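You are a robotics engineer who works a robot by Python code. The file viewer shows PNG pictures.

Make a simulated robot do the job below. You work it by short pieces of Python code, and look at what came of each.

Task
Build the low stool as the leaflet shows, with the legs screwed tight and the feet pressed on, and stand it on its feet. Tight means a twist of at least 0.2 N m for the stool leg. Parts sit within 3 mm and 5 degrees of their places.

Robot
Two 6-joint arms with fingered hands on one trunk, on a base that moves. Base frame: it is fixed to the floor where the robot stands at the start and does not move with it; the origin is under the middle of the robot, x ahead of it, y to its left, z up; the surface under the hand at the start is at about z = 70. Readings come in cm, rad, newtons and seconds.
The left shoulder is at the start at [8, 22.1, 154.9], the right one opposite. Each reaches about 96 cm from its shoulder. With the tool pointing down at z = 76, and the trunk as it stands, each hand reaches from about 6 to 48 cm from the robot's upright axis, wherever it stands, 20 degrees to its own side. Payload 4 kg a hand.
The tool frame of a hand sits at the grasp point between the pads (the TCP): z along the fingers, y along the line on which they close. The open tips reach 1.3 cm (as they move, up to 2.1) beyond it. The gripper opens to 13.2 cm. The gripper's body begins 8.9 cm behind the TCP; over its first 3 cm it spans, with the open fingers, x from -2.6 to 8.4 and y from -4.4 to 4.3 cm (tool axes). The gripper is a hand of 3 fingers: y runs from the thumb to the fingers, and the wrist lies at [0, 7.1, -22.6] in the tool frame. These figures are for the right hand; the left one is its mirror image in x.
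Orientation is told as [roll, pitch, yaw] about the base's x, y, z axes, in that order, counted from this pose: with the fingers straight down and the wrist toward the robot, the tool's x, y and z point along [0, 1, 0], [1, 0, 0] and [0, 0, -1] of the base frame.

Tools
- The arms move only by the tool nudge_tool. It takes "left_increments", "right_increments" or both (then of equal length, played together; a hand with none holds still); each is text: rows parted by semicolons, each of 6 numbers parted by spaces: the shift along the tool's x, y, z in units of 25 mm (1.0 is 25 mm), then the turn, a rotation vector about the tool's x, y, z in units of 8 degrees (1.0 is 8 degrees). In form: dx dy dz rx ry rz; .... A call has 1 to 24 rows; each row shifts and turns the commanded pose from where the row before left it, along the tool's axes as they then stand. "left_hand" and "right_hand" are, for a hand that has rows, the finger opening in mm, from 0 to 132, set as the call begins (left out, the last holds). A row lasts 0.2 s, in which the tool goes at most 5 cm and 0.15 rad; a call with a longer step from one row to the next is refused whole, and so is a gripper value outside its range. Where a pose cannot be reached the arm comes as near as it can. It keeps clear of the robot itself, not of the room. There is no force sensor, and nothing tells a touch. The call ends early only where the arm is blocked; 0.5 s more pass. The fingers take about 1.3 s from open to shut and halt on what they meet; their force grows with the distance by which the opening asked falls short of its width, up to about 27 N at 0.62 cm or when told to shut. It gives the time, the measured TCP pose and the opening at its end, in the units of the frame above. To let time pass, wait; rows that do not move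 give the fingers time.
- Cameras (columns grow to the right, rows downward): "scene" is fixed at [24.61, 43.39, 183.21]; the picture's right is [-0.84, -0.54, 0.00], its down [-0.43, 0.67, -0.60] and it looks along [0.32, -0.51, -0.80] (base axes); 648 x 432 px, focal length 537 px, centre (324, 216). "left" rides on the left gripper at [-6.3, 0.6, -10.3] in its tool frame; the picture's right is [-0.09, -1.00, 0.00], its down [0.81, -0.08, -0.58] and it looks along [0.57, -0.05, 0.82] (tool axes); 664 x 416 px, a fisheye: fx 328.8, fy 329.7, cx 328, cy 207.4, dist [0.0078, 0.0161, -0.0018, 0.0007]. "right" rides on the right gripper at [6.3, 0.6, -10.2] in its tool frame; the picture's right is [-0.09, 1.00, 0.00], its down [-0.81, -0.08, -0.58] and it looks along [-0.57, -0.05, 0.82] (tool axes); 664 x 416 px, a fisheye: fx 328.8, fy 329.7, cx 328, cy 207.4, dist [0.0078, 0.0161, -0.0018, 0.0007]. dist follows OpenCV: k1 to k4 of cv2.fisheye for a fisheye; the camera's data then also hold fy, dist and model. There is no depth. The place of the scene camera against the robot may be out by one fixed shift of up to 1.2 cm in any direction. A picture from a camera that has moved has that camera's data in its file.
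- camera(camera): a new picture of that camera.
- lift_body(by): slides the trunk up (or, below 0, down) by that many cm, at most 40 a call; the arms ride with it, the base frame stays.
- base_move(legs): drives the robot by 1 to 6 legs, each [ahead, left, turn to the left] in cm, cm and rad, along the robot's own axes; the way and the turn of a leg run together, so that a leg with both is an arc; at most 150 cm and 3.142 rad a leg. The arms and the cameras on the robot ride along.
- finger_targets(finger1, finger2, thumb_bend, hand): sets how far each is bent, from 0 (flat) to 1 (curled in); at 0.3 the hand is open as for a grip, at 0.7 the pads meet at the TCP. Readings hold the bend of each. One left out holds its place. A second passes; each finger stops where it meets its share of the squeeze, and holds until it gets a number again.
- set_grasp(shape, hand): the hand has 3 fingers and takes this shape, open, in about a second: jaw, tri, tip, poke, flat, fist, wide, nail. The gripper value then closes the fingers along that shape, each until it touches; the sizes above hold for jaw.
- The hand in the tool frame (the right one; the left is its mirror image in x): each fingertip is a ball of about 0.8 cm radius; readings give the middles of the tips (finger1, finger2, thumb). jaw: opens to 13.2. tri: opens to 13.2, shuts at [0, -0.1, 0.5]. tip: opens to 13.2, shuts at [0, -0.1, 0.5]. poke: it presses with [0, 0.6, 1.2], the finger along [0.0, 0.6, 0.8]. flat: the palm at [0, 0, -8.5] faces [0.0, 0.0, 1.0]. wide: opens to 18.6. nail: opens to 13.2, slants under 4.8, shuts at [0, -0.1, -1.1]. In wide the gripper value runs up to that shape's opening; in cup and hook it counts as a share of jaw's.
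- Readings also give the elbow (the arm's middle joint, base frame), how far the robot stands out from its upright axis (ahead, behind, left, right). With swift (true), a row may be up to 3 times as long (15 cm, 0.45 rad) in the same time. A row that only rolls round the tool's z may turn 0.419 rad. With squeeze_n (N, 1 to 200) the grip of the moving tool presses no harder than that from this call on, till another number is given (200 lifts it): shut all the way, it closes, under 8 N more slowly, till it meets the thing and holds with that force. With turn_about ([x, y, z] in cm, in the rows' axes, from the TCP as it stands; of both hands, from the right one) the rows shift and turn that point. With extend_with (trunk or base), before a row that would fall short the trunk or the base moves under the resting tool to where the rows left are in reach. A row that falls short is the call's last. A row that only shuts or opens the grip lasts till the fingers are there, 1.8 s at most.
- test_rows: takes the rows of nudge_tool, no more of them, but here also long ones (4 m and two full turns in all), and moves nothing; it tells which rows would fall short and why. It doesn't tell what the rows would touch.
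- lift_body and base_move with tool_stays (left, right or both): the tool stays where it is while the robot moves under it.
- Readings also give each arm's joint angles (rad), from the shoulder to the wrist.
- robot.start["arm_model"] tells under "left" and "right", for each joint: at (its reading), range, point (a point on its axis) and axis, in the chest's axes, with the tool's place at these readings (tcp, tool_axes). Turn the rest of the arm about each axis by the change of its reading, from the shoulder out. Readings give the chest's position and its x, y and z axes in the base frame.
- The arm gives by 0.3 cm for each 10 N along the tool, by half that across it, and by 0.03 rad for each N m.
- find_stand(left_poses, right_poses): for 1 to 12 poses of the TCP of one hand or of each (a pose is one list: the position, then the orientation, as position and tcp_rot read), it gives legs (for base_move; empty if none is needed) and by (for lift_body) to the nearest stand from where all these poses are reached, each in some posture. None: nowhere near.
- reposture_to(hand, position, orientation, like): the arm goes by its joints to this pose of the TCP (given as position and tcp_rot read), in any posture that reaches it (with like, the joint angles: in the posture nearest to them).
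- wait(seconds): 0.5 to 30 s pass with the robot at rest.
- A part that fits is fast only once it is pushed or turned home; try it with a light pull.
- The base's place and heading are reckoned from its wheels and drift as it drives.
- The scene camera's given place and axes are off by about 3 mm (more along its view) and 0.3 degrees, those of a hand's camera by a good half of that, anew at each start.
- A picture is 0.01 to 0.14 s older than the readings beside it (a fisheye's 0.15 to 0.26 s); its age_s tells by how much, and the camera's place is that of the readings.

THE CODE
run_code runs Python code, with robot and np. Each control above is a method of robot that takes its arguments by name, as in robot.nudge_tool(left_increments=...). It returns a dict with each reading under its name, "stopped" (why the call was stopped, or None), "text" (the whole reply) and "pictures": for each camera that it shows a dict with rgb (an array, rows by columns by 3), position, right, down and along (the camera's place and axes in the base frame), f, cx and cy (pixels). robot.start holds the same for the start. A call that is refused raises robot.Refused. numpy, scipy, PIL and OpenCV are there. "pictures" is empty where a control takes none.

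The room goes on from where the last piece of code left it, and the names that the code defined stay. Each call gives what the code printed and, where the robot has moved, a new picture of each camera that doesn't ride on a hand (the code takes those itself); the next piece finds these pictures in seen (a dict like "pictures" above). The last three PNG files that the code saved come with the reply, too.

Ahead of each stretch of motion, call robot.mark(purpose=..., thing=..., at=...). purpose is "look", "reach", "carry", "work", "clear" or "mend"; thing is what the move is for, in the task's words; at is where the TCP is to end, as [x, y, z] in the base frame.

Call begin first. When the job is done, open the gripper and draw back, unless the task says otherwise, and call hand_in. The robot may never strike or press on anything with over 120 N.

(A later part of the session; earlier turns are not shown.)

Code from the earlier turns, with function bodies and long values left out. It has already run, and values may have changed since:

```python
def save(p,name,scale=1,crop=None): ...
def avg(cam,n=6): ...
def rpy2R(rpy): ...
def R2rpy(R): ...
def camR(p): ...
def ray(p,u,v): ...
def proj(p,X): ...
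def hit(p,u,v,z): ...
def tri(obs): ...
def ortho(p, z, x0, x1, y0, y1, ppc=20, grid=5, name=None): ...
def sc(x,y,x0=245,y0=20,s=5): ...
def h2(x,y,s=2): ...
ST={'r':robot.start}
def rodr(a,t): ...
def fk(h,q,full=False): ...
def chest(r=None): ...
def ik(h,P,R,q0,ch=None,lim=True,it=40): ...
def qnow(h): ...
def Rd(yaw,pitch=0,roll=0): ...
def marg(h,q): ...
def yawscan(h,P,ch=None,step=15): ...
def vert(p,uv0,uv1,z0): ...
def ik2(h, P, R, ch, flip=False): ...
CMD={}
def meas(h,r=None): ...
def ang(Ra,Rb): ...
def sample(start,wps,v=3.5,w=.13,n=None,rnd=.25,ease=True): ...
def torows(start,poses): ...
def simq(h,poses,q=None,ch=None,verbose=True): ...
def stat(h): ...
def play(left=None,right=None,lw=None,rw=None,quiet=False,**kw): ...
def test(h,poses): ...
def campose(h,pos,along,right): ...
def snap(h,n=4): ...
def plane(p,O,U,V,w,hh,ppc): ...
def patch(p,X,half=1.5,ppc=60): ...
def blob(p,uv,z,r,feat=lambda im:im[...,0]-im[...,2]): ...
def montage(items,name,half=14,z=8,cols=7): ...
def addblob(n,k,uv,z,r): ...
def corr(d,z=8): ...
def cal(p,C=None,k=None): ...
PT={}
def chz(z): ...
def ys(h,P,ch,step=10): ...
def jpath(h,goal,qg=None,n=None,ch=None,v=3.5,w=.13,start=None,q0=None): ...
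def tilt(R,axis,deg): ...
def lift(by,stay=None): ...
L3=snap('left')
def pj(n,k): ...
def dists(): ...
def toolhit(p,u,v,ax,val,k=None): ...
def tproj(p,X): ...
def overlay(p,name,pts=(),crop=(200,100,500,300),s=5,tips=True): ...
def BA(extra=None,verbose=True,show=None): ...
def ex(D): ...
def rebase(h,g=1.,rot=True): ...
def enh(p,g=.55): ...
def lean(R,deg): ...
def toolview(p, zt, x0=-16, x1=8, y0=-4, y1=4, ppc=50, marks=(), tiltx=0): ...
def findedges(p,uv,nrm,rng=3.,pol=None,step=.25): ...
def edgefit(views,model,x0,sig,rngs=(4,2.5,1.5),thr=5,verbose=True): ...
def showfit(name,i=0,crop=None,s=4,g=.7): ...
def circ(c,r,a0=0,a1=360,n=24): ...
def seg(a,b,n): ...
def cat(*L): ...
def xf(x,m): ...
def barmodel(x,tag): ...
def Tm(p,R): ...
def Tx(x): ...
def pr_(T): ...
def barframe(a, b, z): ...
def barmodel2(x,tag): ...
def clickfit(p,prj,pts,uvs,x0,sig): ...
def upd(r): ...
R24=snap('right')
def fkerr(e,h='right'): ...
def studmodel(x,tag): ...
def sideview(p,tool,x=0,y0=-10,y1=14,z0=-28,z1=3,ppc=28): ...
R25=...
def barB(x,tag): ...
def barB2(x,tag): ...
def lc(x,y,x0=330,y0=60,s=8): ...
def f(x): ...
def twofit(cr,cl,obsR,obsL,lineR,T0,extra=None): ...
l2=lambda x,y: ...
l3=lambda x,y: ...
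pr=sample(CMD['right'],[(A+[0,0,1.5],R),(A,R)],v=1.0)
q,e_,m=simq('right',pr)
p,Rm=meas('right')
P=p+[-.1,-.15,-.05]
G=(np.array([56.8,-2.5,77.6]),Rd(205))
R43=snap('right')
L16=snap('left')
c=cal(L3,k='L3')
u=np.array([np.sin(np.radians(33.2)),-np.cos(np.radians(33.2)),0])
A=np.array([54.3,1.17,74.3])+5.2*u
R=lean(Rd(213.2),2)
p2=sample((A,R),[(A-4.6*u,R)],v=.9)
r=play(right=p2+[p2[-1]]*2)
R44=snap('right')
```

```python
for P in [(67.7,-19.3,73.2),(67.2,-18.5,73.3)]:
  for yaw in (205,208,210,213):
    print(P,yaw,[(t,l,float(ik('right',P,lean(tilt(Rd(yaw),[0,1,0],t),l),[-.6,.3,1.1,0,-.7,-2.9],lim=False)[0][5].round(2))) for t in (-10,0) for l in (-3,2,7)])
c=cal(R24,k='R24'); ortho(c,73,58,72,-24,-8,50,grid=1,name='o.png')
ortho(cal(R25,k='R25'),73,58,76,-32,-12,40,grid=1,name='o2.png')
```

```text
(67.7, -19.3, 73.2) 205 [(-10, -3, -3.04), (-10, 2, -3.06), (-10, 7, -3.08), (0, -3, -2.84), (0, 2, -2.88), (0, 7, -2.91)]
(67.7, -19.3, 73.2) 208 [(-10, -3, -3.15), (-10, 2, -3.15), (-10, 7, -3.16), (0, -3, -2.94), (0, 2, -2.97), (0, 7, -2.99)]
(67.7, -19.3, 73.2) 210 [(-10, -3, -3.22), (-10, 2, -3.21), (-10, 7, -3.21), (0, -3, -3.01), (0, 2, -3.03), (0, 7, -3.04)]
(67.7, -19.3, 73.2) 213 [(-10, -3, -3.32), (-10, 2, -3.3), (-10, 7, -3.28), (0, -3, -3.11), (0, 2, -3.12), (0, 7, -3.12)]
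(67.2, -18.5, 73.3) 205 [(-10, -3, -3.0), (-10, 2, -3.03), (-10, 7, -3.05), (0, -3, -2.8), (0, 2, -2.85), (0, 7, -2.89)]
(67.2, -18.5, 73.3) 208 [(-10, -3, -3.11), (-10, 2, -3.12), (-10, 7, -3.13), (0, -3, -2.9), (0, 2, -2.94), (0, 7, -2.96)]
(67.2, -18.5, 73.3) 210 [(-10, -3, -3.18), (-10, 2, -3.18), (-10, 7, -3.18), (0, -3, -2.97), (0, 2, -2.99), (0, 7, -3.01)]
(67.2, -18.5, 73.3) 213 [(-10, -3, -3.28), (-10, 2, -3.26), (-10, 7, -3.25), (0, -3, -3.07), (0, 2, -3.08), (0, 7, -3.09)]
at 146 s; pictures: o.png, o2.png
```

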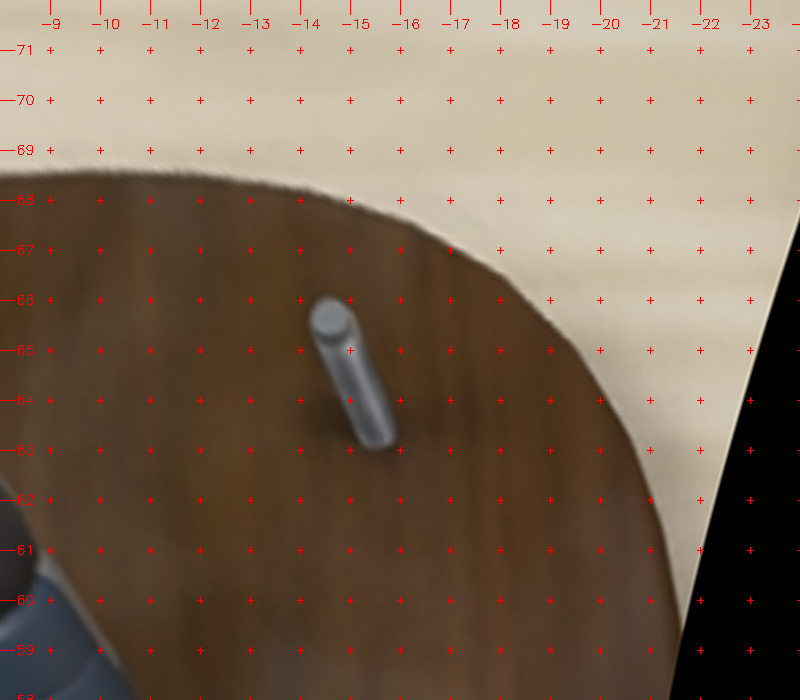

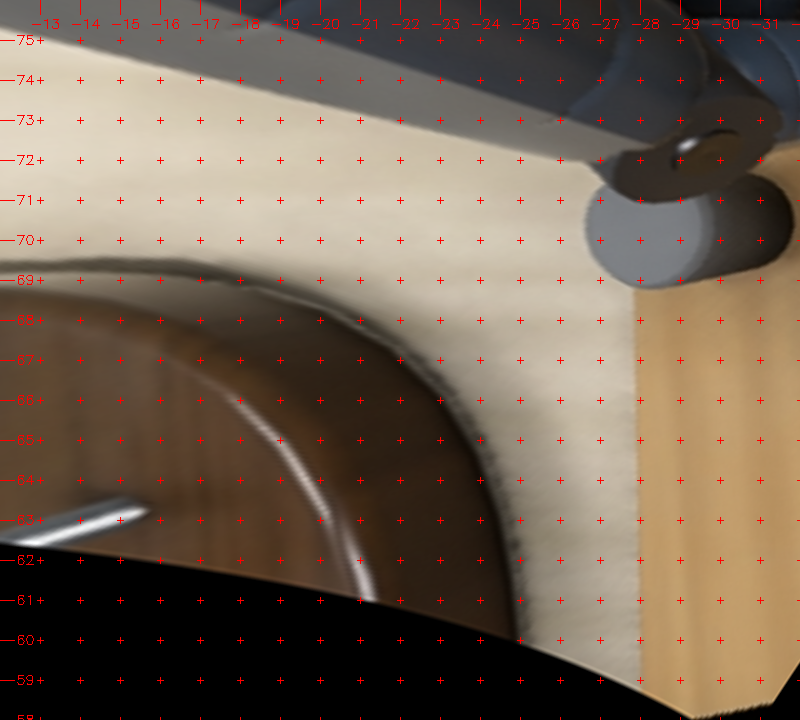

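```python
def cage(Q,back=0,z=74.3,th=None):
    Q=np.array([Q[0],Q[1],z]); d=PT['s2'][:2]-Q[:2]
    th=np.arctan2(d[0],-d[1])+np.arcsin(.4/np.linalg.norm(d)) if th is None else th
    u=np.array([np.sin(th),-np.cos(th),0]); l=np.array([-np.cos(th),-np.sin(th),0]); R=Rd(187+np.degrees(th))
    return Q-(.6+back)*u+(back-1.3)*l+1.1*R[:,1],lean(R,2)
Q0=np.array([52.31,1.66]); a=cage(Q0,.45,75.5); b=cage(Q0,.45)
P,R=CMD['right']
r=play(right=[(P+[0,0,.7],R),(P+[0,0,1.3],R)],rw=24,quiet=True)
r=play(right=sample(CMD['right'],[a],v=1.2)+[a]+sample(a,[b],n=3),rw=4.5); print(r['right_fingertips'])
Qs=[Q0+t*np.array([2.2,-3.35]) for t in np.linspace(0,1,6)]+[(55.3,-2.05)]+[(x,-2.2) for x in np.linspace(56.2,62.3,8)]
pr=[cage(q) for q in Qs]; q,e_,m=simq('right',pr)
robot.mark(purpose='mend',thing='second steel bar, pushed straight',at=pr[-1][0].tolist())
if m>.02:
    r=play(right=pr+[pr[-1]]*2)
    R45=snap('right'); L17=snap('left'); ortho(cal(R45),73.4,50,72,-12,8,35,grid=1,name='o.png'); save(enh(L17,.7),'l.png',6,(280,50,470,200))
```

```text
right t=149.4 [51.73  2.42 74.46] [   0.06   -2.29 -139.11] w 0.47 | meas-cmd [0.13 0.13 0.16] [-0.23  0.18  0.18] chest [20.06, -24.12, 142.1]
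[[1.21, 0.97, 0.51], [-1.25, 1.0, 0.56], [0.02, -1.0, 0.34]]
right 15 rows; err 0.01 margin (0.379, 'row', 5, 'joint', 5) max dq 0.07 q [-0.98  0.45  0.84 -0.58 -0.87 -2.1 ]
right t=153.0 [62.44 -1.65 74.47] [  -0.11   -2.29 -166.73] w 0.37 | meas-cmd [-0.02  0.06  0.17] [0.05 0.31 0.23] chest [19.95, -24.17, 142.13]
at 153 s; pictures: scene, o.png, l.png
```

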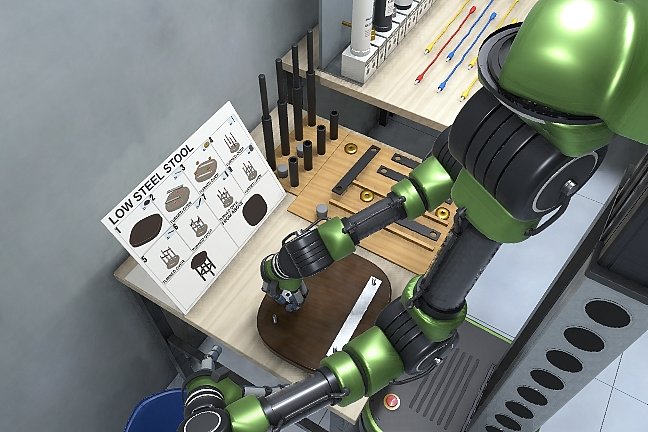

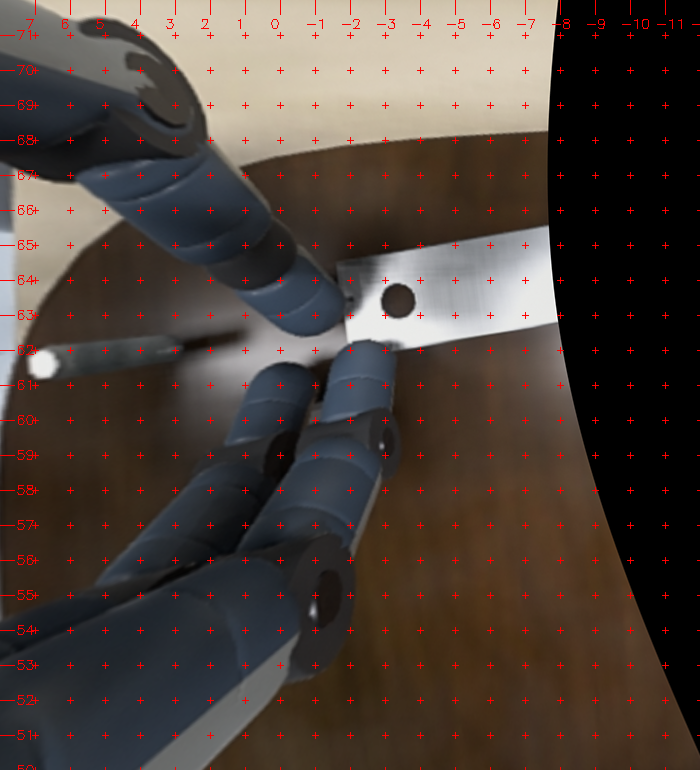

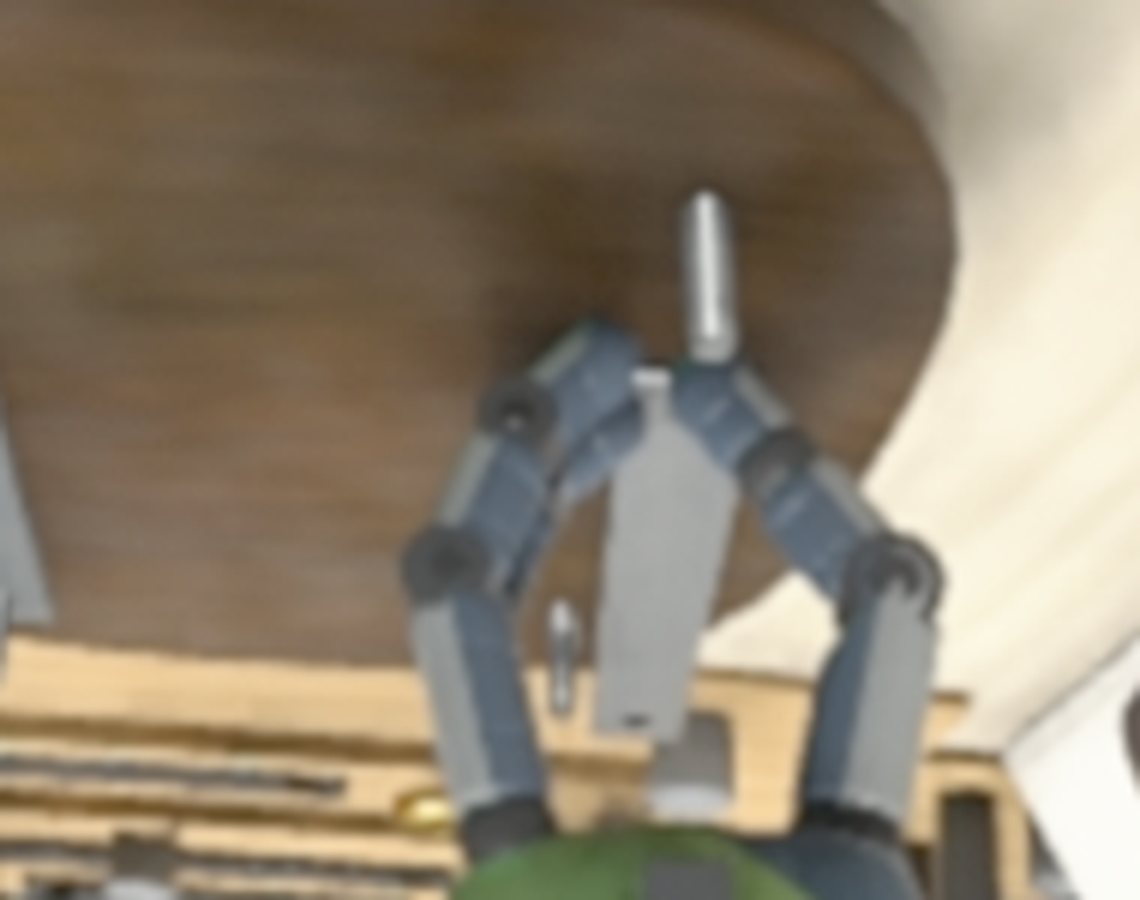

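```python
P,R=CMD['right']; R2_=lean(Rd(190),2); u=np.array([np.sin(np.radians(7)),-np.cos(np.radians(7)),0]); P1=P+[1.25,-.1,0]
pr=sample((P,R),[(P1,R2_)],v=.6,ease=False)+sample((P1,R2_),[(P1+4*u,R2_)],v=1.0)
r=play(right=pr+[pr[-1]]*2)
R46=snap('right'); L18=snap('left'); ortho(cal(R46),73.4,54,72,-16,4,35,grid=1,name='o.png'); save(enh(L18,.7),'l.png',6,(280,50,470,200))
```

```text
right t=155.9 [64.37 -5.38 74.64] [  -0.23   -2.01 -169.54] w 0.4 | meas-cmd [0.17 0.4  0.34] [0.22 0.05 0.45] chest [20.09, -24.16, 142.04]
at 156 s; pictures: scene, o.png, l.png
```

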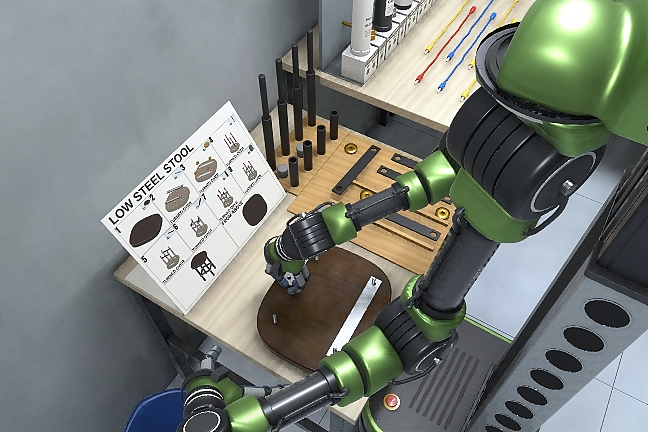

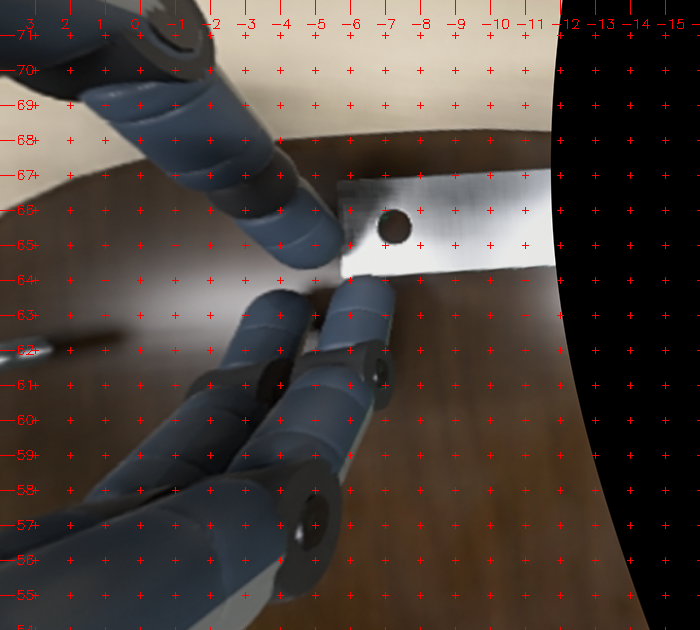

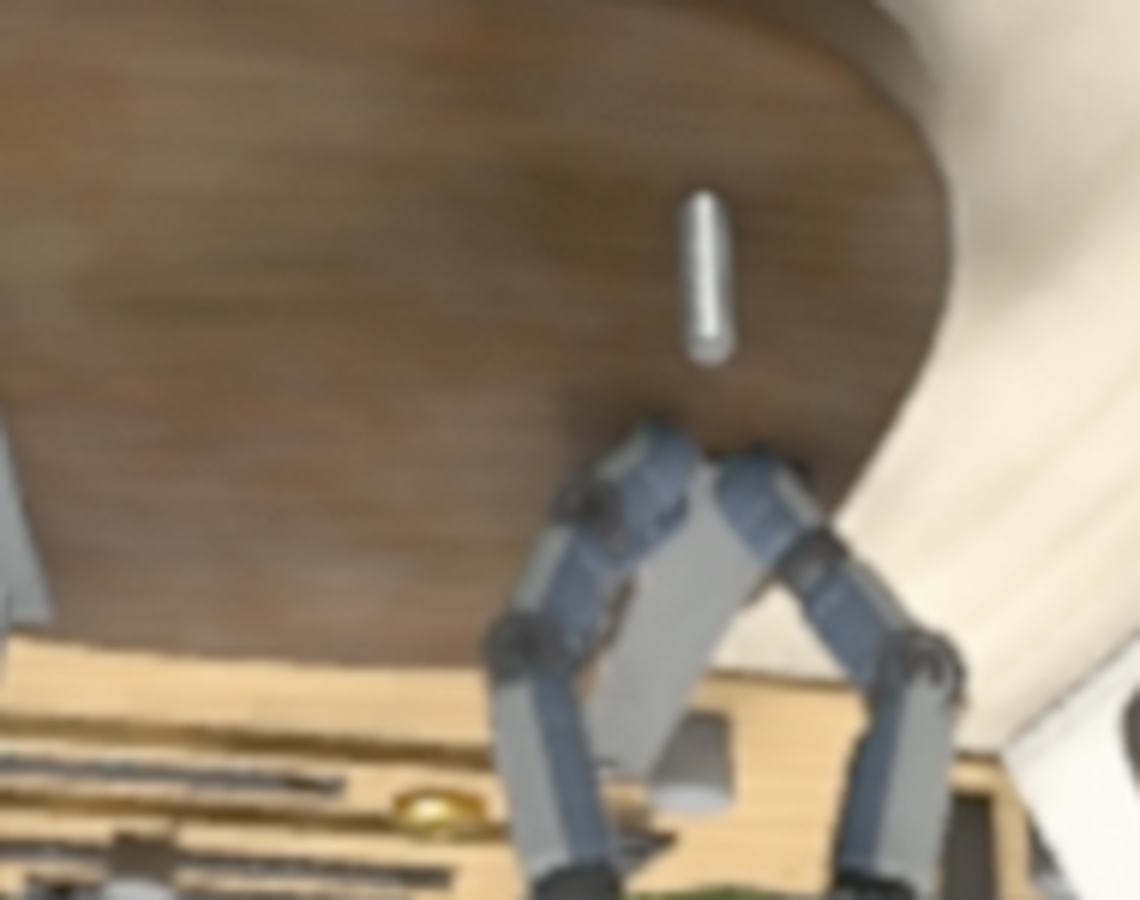

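```python
import inspect
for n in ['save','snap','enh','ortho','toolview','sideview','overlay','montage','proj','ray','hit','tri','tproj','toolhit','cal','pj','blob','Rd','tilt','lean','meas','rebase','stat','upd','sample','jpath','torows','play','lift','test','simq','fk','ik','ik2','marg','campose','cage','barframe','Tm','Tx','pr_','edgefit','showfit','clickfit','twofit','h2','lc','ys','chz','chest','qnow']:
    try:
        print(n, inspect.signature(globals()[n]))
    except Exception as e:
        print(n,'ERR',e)
print(CMD)
print(meas('right'))
pR=snap('right','a'); pL=snap('left','b'); pS=snap('scene','c')
save(pR,'r.png',2); save(pL,'l.png',2); save(pS,'s.png',2)
```

```text
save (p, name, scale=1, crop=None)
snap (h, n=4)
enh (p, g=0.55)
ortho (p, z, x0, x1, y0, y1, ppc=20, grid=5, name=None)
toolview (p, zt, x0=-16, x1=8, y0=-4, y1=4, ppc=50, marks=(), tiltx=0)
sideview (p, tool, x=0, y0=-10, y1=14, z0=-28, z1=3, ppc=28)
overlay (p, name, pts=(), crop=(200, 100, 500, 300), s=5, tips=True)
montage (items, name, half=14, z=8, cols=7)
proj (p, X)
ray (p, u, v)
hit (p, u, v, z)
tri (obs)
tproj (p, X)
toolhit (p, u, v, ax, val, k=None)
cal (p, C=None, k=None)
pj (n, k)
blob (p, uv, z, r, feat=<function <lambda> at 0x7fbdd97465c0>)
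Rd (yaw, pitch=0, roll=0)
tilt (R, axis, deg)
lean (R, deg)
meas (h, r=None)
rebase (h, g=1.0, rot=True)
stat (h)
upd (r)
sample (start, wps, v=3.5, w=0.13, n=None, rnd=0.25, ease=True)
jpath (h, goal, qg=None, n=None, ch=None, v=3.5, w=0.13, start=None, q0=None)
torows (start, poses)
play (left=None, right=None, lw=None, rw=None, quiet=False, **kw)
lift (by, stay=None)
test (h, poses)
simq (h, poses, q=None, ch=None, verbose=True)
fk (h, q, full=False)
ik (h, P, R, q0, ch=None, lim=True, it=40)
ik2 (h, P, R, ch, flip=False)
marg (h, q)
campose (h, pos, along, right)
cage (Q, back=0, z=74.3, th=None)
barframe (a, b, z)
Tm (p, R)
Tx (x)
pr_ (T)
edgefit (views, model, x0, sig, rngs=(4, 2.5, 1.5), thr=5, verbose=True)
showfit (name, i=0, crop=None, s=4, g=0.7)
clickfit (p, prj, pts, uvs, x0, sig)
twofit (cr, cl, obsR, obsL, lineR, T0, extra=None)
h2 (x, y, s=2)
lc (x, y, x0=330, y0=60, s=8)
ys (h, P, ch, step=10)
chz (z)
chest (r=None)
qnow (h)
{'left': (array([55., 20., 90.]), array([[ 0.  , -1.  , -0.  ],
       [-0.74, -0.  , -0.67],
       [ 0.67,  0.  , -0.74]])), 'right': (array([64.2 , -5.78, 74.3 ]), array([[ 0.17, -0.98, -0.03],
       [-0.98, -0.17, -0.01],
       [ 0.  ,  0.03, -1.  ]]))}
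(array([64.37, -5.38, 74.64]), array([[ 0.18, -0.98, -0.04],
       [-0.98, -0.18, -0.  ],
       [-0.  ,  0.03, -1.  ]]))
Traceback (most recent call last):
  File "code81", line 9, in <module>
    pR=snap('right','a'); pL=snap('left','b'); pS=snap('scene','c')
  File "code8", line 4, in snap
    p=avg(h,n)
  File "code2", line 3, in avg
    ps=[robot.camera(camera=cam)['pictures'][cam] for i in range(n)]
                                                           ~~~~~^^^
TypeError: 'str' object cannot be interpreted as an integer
at 156 s; pictures: none, as the robot has not moved
```

```python
pR=snap('right',4); pL=snap('left',4); pS=snap('scene',4)
save(pR,'r.png',2); save(pL,'l.png',2); save(pS,'s.png',2)
import dis
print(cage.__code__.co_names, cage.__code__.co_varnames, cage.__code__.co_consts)
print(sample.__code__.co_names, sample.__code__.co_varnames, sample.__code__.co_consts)
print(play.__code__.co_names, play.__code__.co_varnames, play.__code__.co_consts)
print(list(ST['r'].keys()))
print(ST['r']['text'])
```

```text
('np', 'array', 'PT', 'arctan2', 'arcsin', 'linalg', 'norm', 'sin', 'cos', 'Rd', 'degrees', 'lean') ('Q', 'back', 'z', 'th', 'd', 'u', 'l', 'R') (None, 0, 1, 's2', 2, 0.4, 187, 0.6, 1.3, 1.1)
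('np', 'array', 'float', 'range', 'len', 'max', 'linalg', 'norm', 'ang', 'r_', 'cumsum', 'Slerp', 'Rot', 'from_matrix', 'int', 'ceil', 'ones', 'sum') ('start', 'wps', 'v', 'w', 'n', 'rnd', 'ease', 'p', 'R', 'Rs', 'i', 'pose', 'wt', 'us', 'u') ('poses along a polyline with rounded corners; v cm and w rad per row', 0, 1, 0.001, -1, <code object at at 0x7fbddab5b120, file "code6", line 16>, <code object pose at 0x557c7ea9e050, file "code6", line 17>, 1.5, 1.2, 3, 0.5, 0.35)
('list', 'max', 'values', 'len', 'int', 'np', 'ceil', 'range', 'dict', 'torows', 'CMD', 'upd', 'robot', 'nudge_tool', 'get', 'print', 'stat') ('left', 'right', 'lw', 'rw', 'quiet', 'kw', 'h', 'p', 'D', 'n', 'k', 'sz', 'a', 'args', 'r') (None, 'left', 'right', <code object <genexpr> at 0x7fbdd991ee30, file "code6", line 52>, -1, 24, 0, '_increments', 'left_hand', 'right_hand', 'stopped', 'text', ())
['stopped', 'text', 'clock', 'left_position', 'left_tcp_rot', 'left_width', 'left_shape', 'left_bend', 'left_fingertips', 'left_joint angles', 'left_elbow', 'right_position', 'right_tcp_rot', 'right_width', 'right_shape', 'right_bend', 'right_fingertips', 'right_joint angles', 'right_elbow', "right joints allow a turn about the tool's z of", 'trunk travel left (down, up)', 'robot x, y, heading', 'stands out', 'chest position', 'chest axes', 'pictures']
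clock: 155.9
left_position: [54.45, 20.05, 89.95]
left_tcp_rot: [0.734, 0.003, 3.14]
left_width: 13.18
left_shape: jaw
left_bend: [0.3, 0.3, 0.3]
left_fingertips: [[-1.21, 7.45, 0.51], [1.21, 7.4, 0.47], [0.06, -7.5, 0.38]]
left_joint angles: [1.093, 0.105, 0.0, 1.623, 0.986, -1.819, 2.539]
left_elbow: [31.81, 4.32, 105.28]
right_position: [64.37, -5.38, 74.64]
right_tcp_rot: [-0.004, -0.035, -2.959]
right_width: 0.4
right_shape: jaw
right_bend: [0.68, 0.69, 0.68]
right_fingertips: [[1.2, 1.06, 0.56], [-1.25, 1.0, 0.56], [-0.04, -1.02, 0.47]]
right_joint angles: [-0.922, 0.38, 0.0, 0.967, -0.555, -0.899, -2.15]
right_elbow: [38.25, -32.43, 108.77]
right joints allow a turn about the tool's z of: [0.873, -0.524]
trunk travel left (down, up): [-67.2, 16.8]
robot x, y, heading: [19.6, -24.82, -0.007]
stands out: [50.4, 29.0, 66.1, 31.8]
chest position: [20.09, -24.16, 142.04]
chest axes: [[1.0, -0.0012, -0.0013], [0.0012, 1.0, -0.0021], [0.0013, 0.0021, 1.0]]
at 156 s; pictures: r.png, l.png, s.png
```

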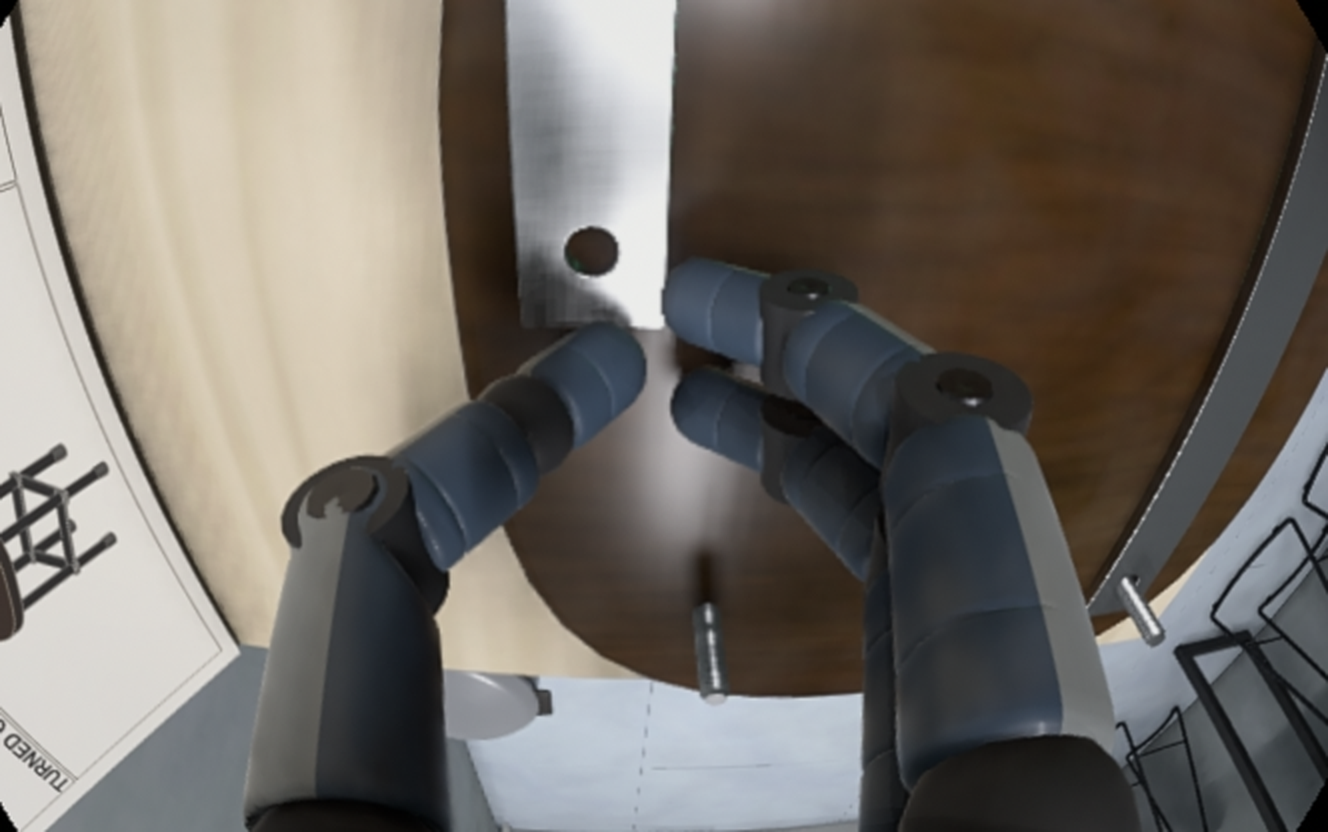

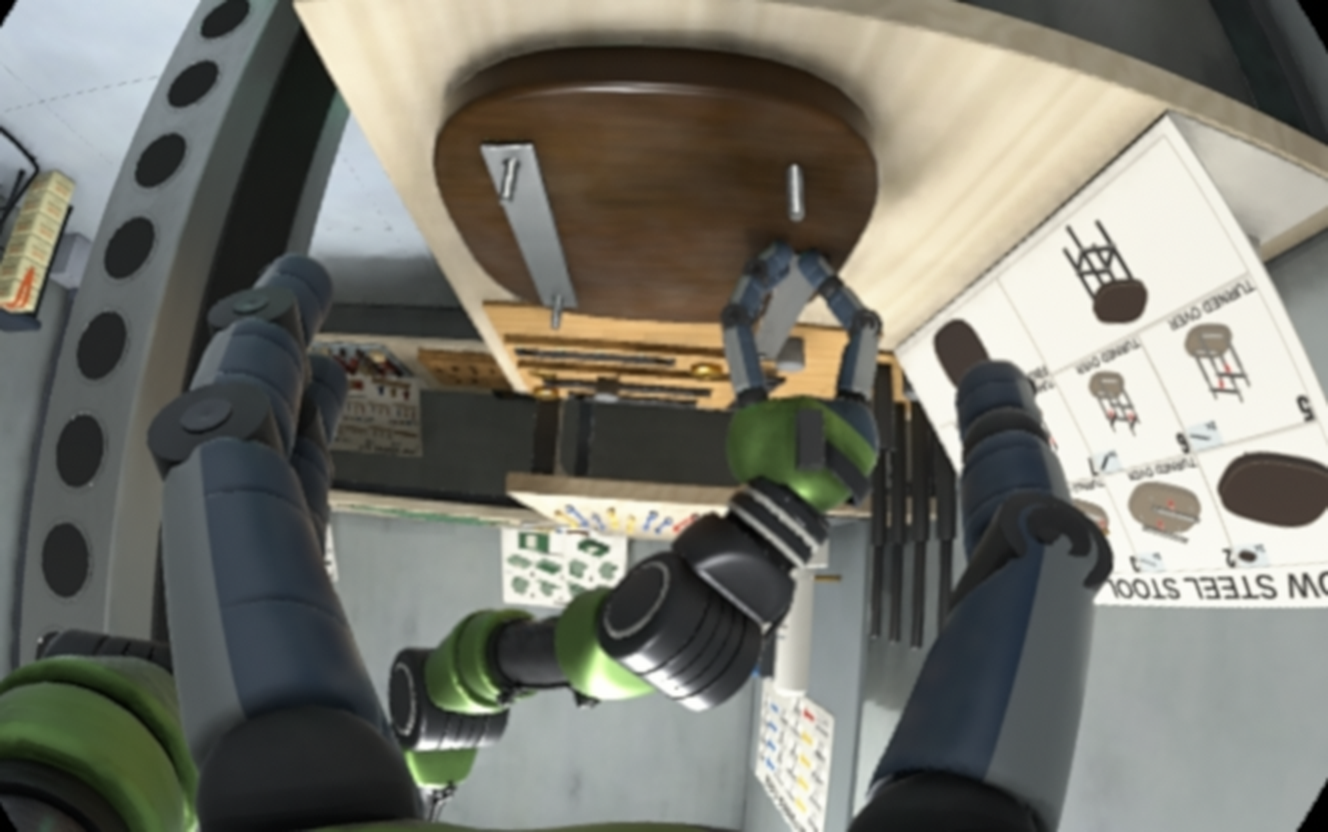

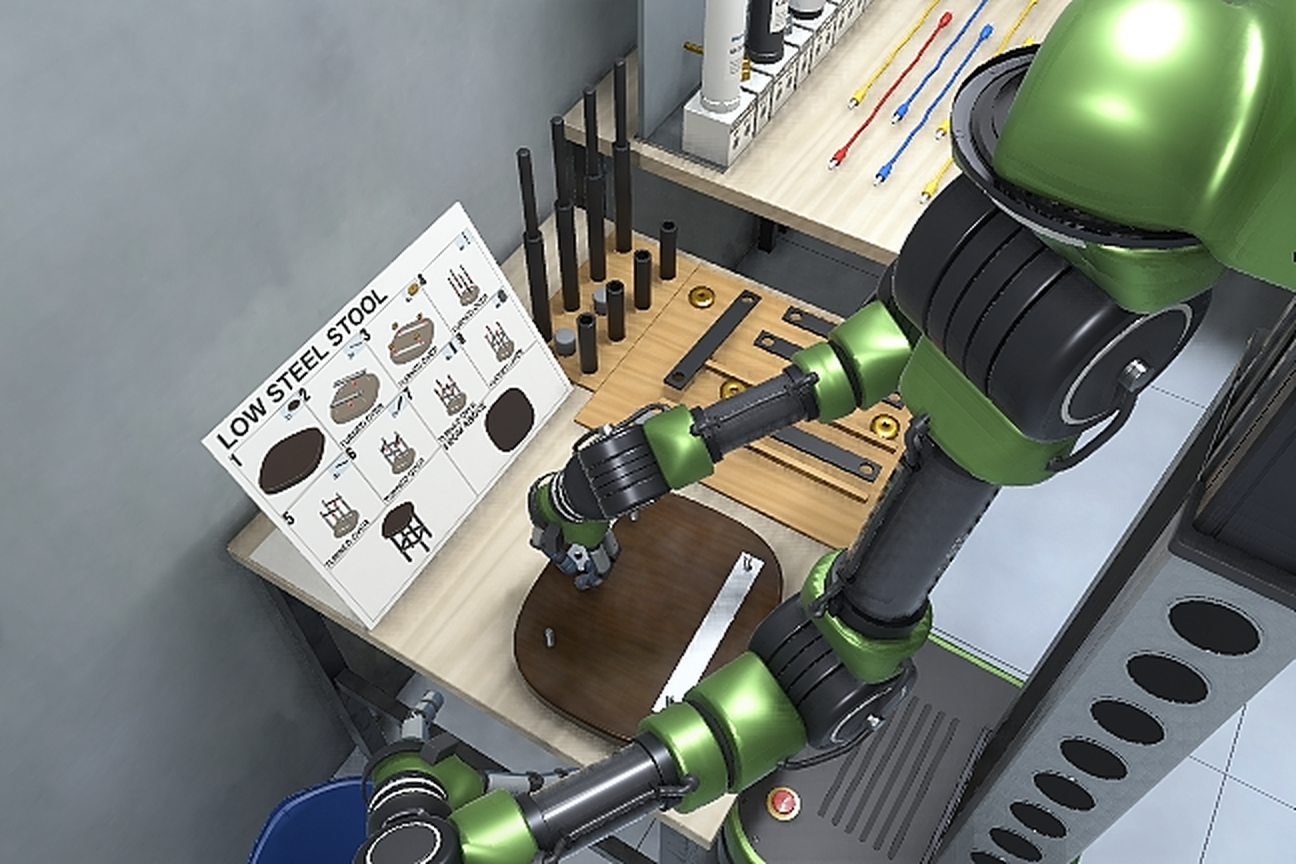

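```python
p0,R0=CMD['right']
u=np.array([np.sin(np.radians(4)),-np.cos(np.radians(4)),0])
goal=p0+3.5*u+np.array([0,0,-0.03])
robot.mark(purpose='mend',thing='steel bar',at=[float(v) for v in goal])
ps=sample(CMD['right'],[(goal,R0)],v=0.6)
play(right=ps+[ps[-1]]*2)
pR=snap('right',3); pL=snap('left',3); pS=snap('scene',3)
save(pR,'r.png',2); save(pL,'l.png',4,crop=(300,60,480,240)); 
o=ortho(cal(pR),73.4,58,74,-30,-2,ppc=30,grid=2,name='o.png')
```

```text
right t=158.0 [64.69 -8.76 74.59] [  -0.23   -2.01 -169.54] w 0.53 | meas-cmd [0.25 0.52 0.32] [0.22 0.05 0.45] chest [20.06, -24.17, 142.04]
at 158 s; pictures: scene, r.png, l.png, o.png
```

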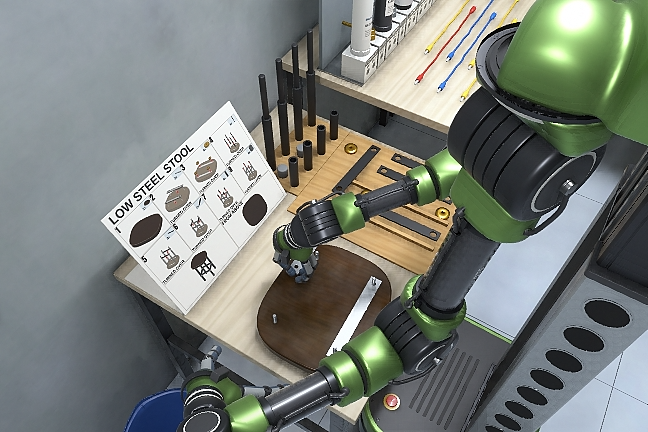

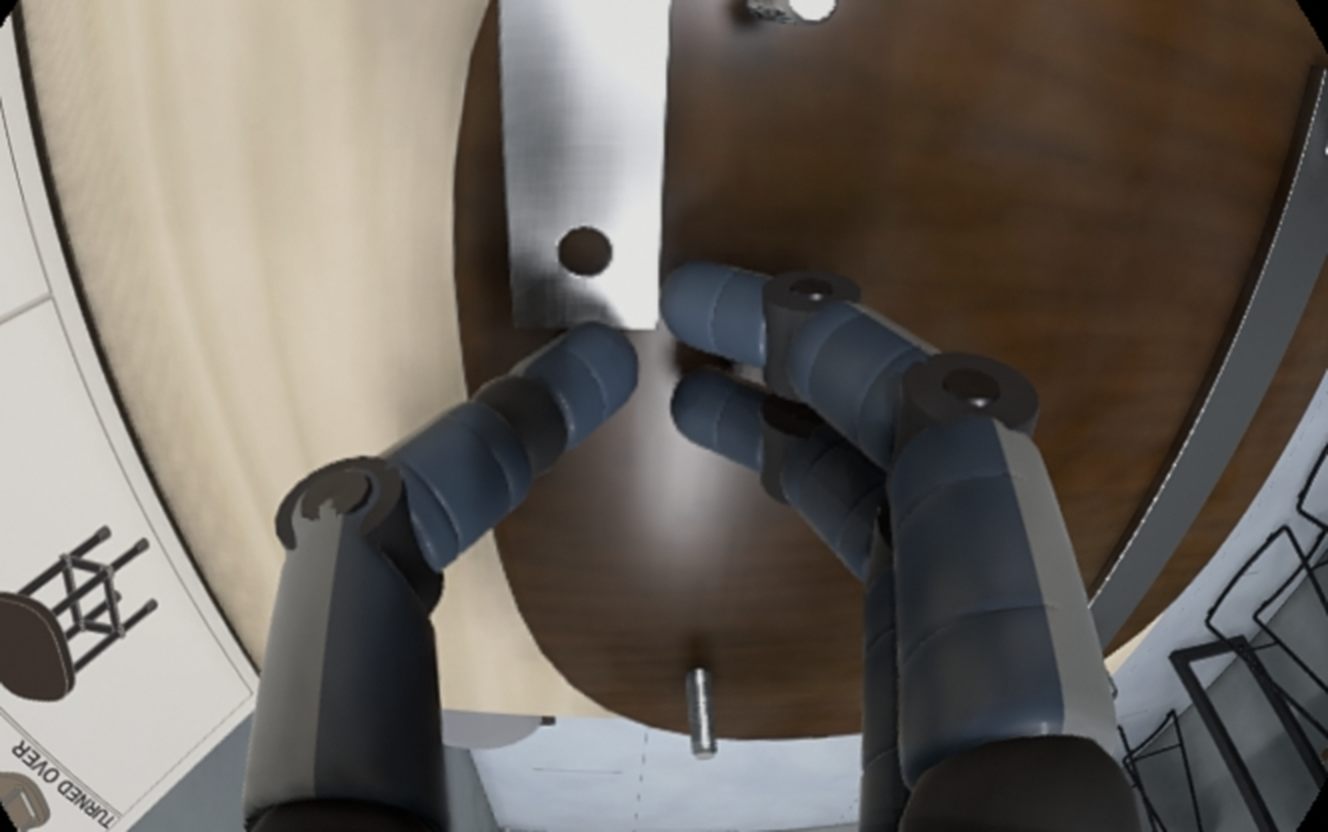

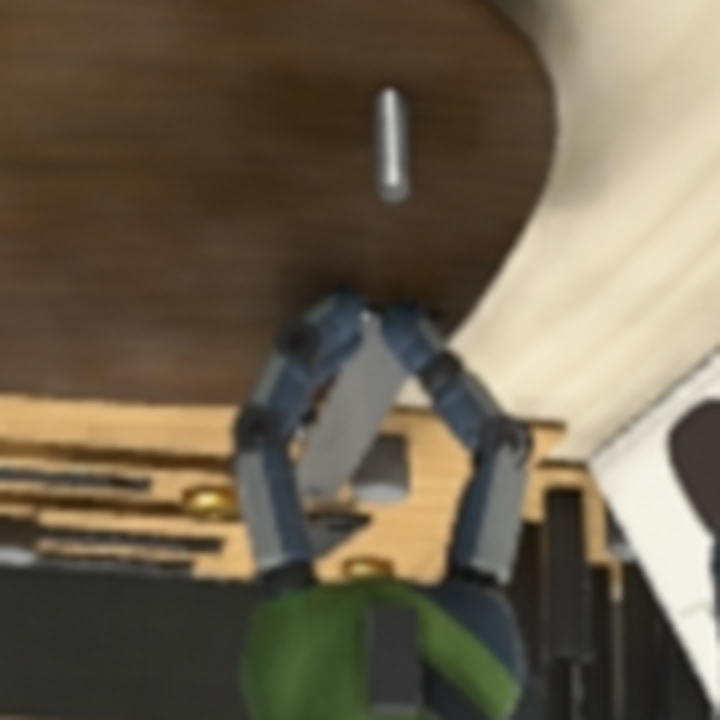

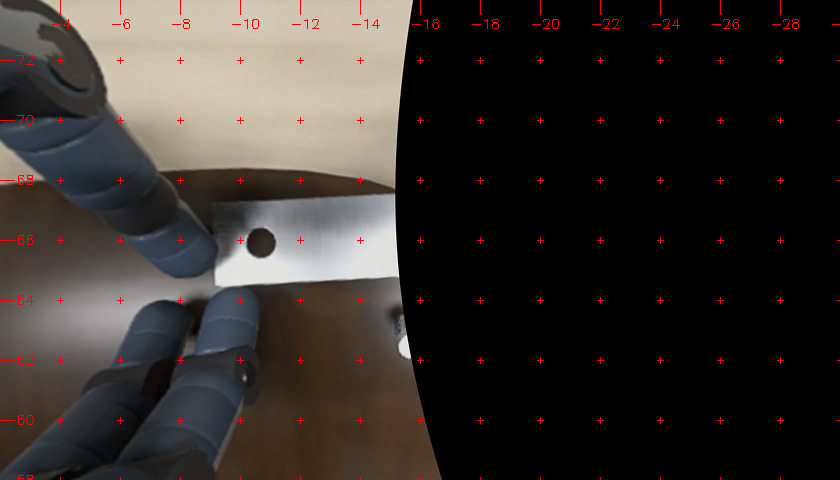

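```python
p0,R0=CMD['right']
u=np.array([np.sin(np.radians(3)),-np.cos(np.radians(3)),0])
goal=p0+3.3*u+np.array([0,0,-0.02])
robot.mark(purpose='mend',thing='steel bar',at=[float(v) for v in goal])
ps=sample(CMD['right'],[(goal,R0)],v=0.6)
play(right=ps+[ps[-1]]*2)
pR=snap('right',3); pL=snap('left',3); pS=snap('scene',3)
save(pR,'r.png',2); save(pL,'l.png',4,crop=(300,60,480,240)); 
o=ortho(cal(pR),73.4,58,74,-24,-6,ppc=40,grid=2,name='o.png')
```

```text
right t=159.9 [ 64.86 -12.11  74.52] [  -0.23   -1.95 -169.48] w 0.44 | meas-cmd [0.25 0.46 0.27] [ 0.23 -0.01  0.51] chest [20.04, -24.17, 142.04]
at 160 s; pictures: scene, r.png, l.png, o.png
```

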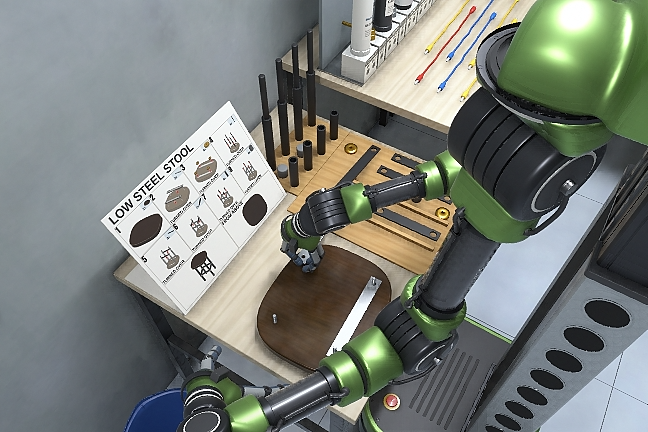

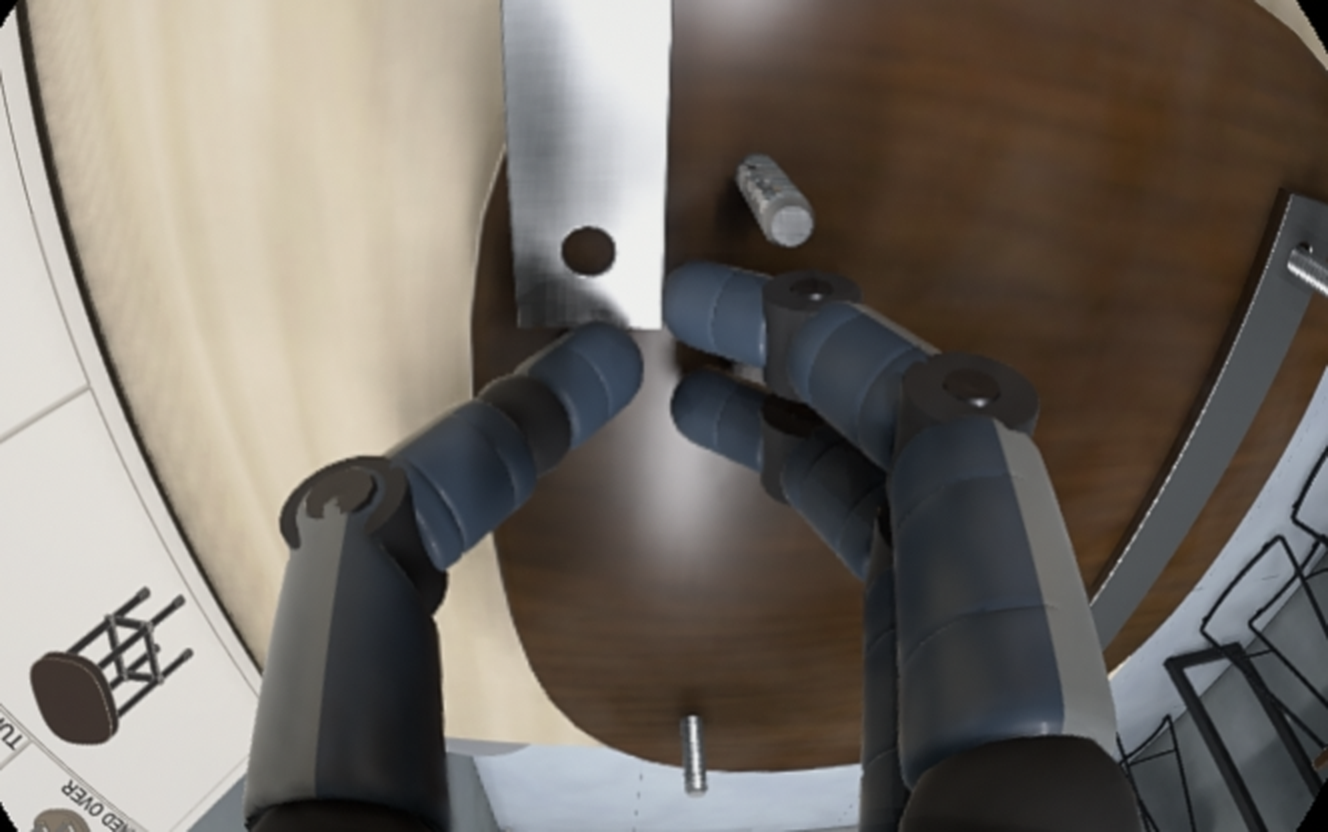

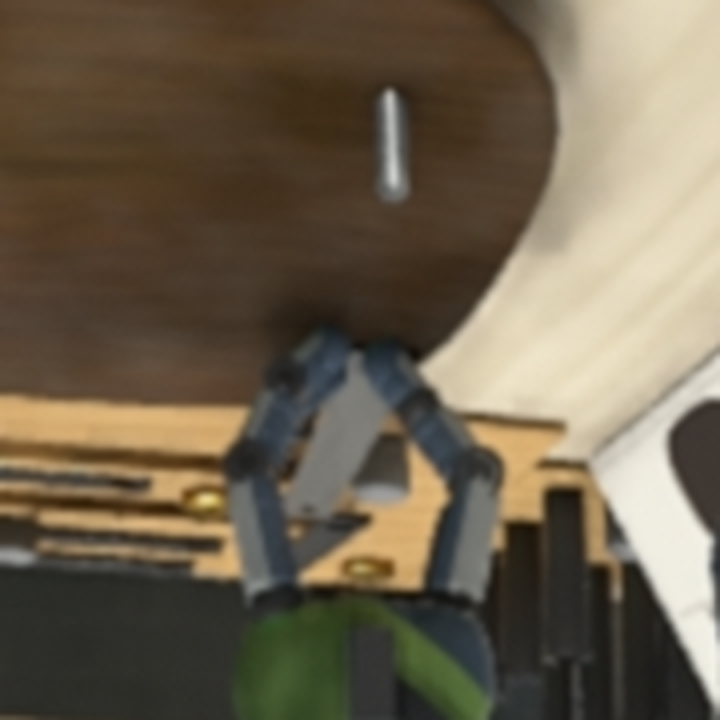

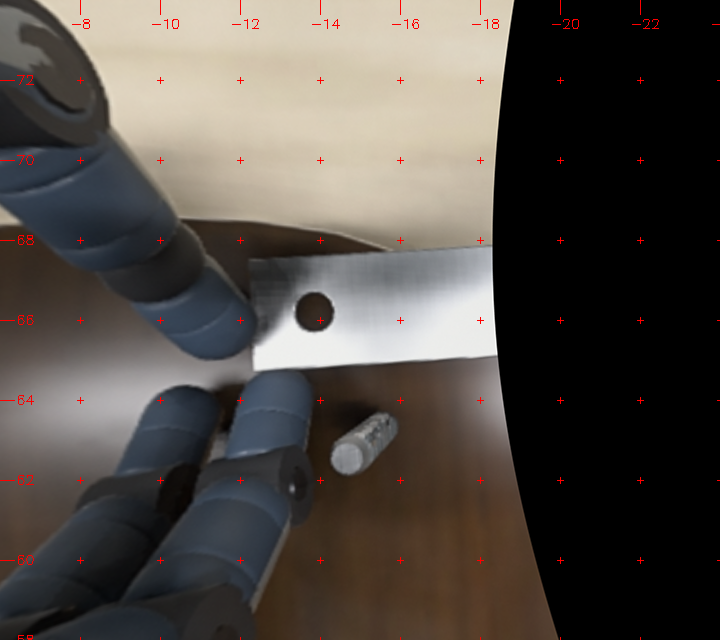

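```python
p0,R0=CMD['right']
robot.mark(purpose='reach',thing='steel bar',at=[66.7,-23.3,77.5])
ps=sample(CMD['right'],[(p0+[0,0.35,0.7],R0)],v=0.25)
ps2=sample(ps[-1],[(p0+[0,0.5,4.6],R0)],v=1.5)
play(right=ps+ps2)
Rg=lean(tilt(Rd(183.3),[0,1,0],-3),3)
ps=sample(CMD['right'],[(np.array([66.5,-23.5,78.0]),Rg)],v=2.5)
play(right=ps+[ps[-1]]*3,rw=46)
pR=snap('right',3); pL=snap('left',3); pS=snap('scene',3)
save(pR,'r.png',2); save(pL,'l.png',4,crop=(300,60,480,240)); 
o=ortho(cal(pR),73.2,58,74,-34,-8,ppc=40,grid=2,name='o.png')
```

```text
right t=162.2 [ 64.76 -12.14  78.56] [   0.17   -2.35 -169.71] w 0.43 | meas-cmd [ 0.15 -0.07 -0.29] [-0.23  0.31  0.3 ] chest [20.08, -24.23, 142.15]
right t=164.1 [ 66.53 -23.31  77.92] [  -3.21   -3.04 -176.47] w 4.62 | meas-cmd [ 0.03  0.19 -0.08] [0.2  0.05 0.06] chest [20.07, -24.26, 142.15]
at 164 s; pictures: scene, r.png, l.png, o.png
```

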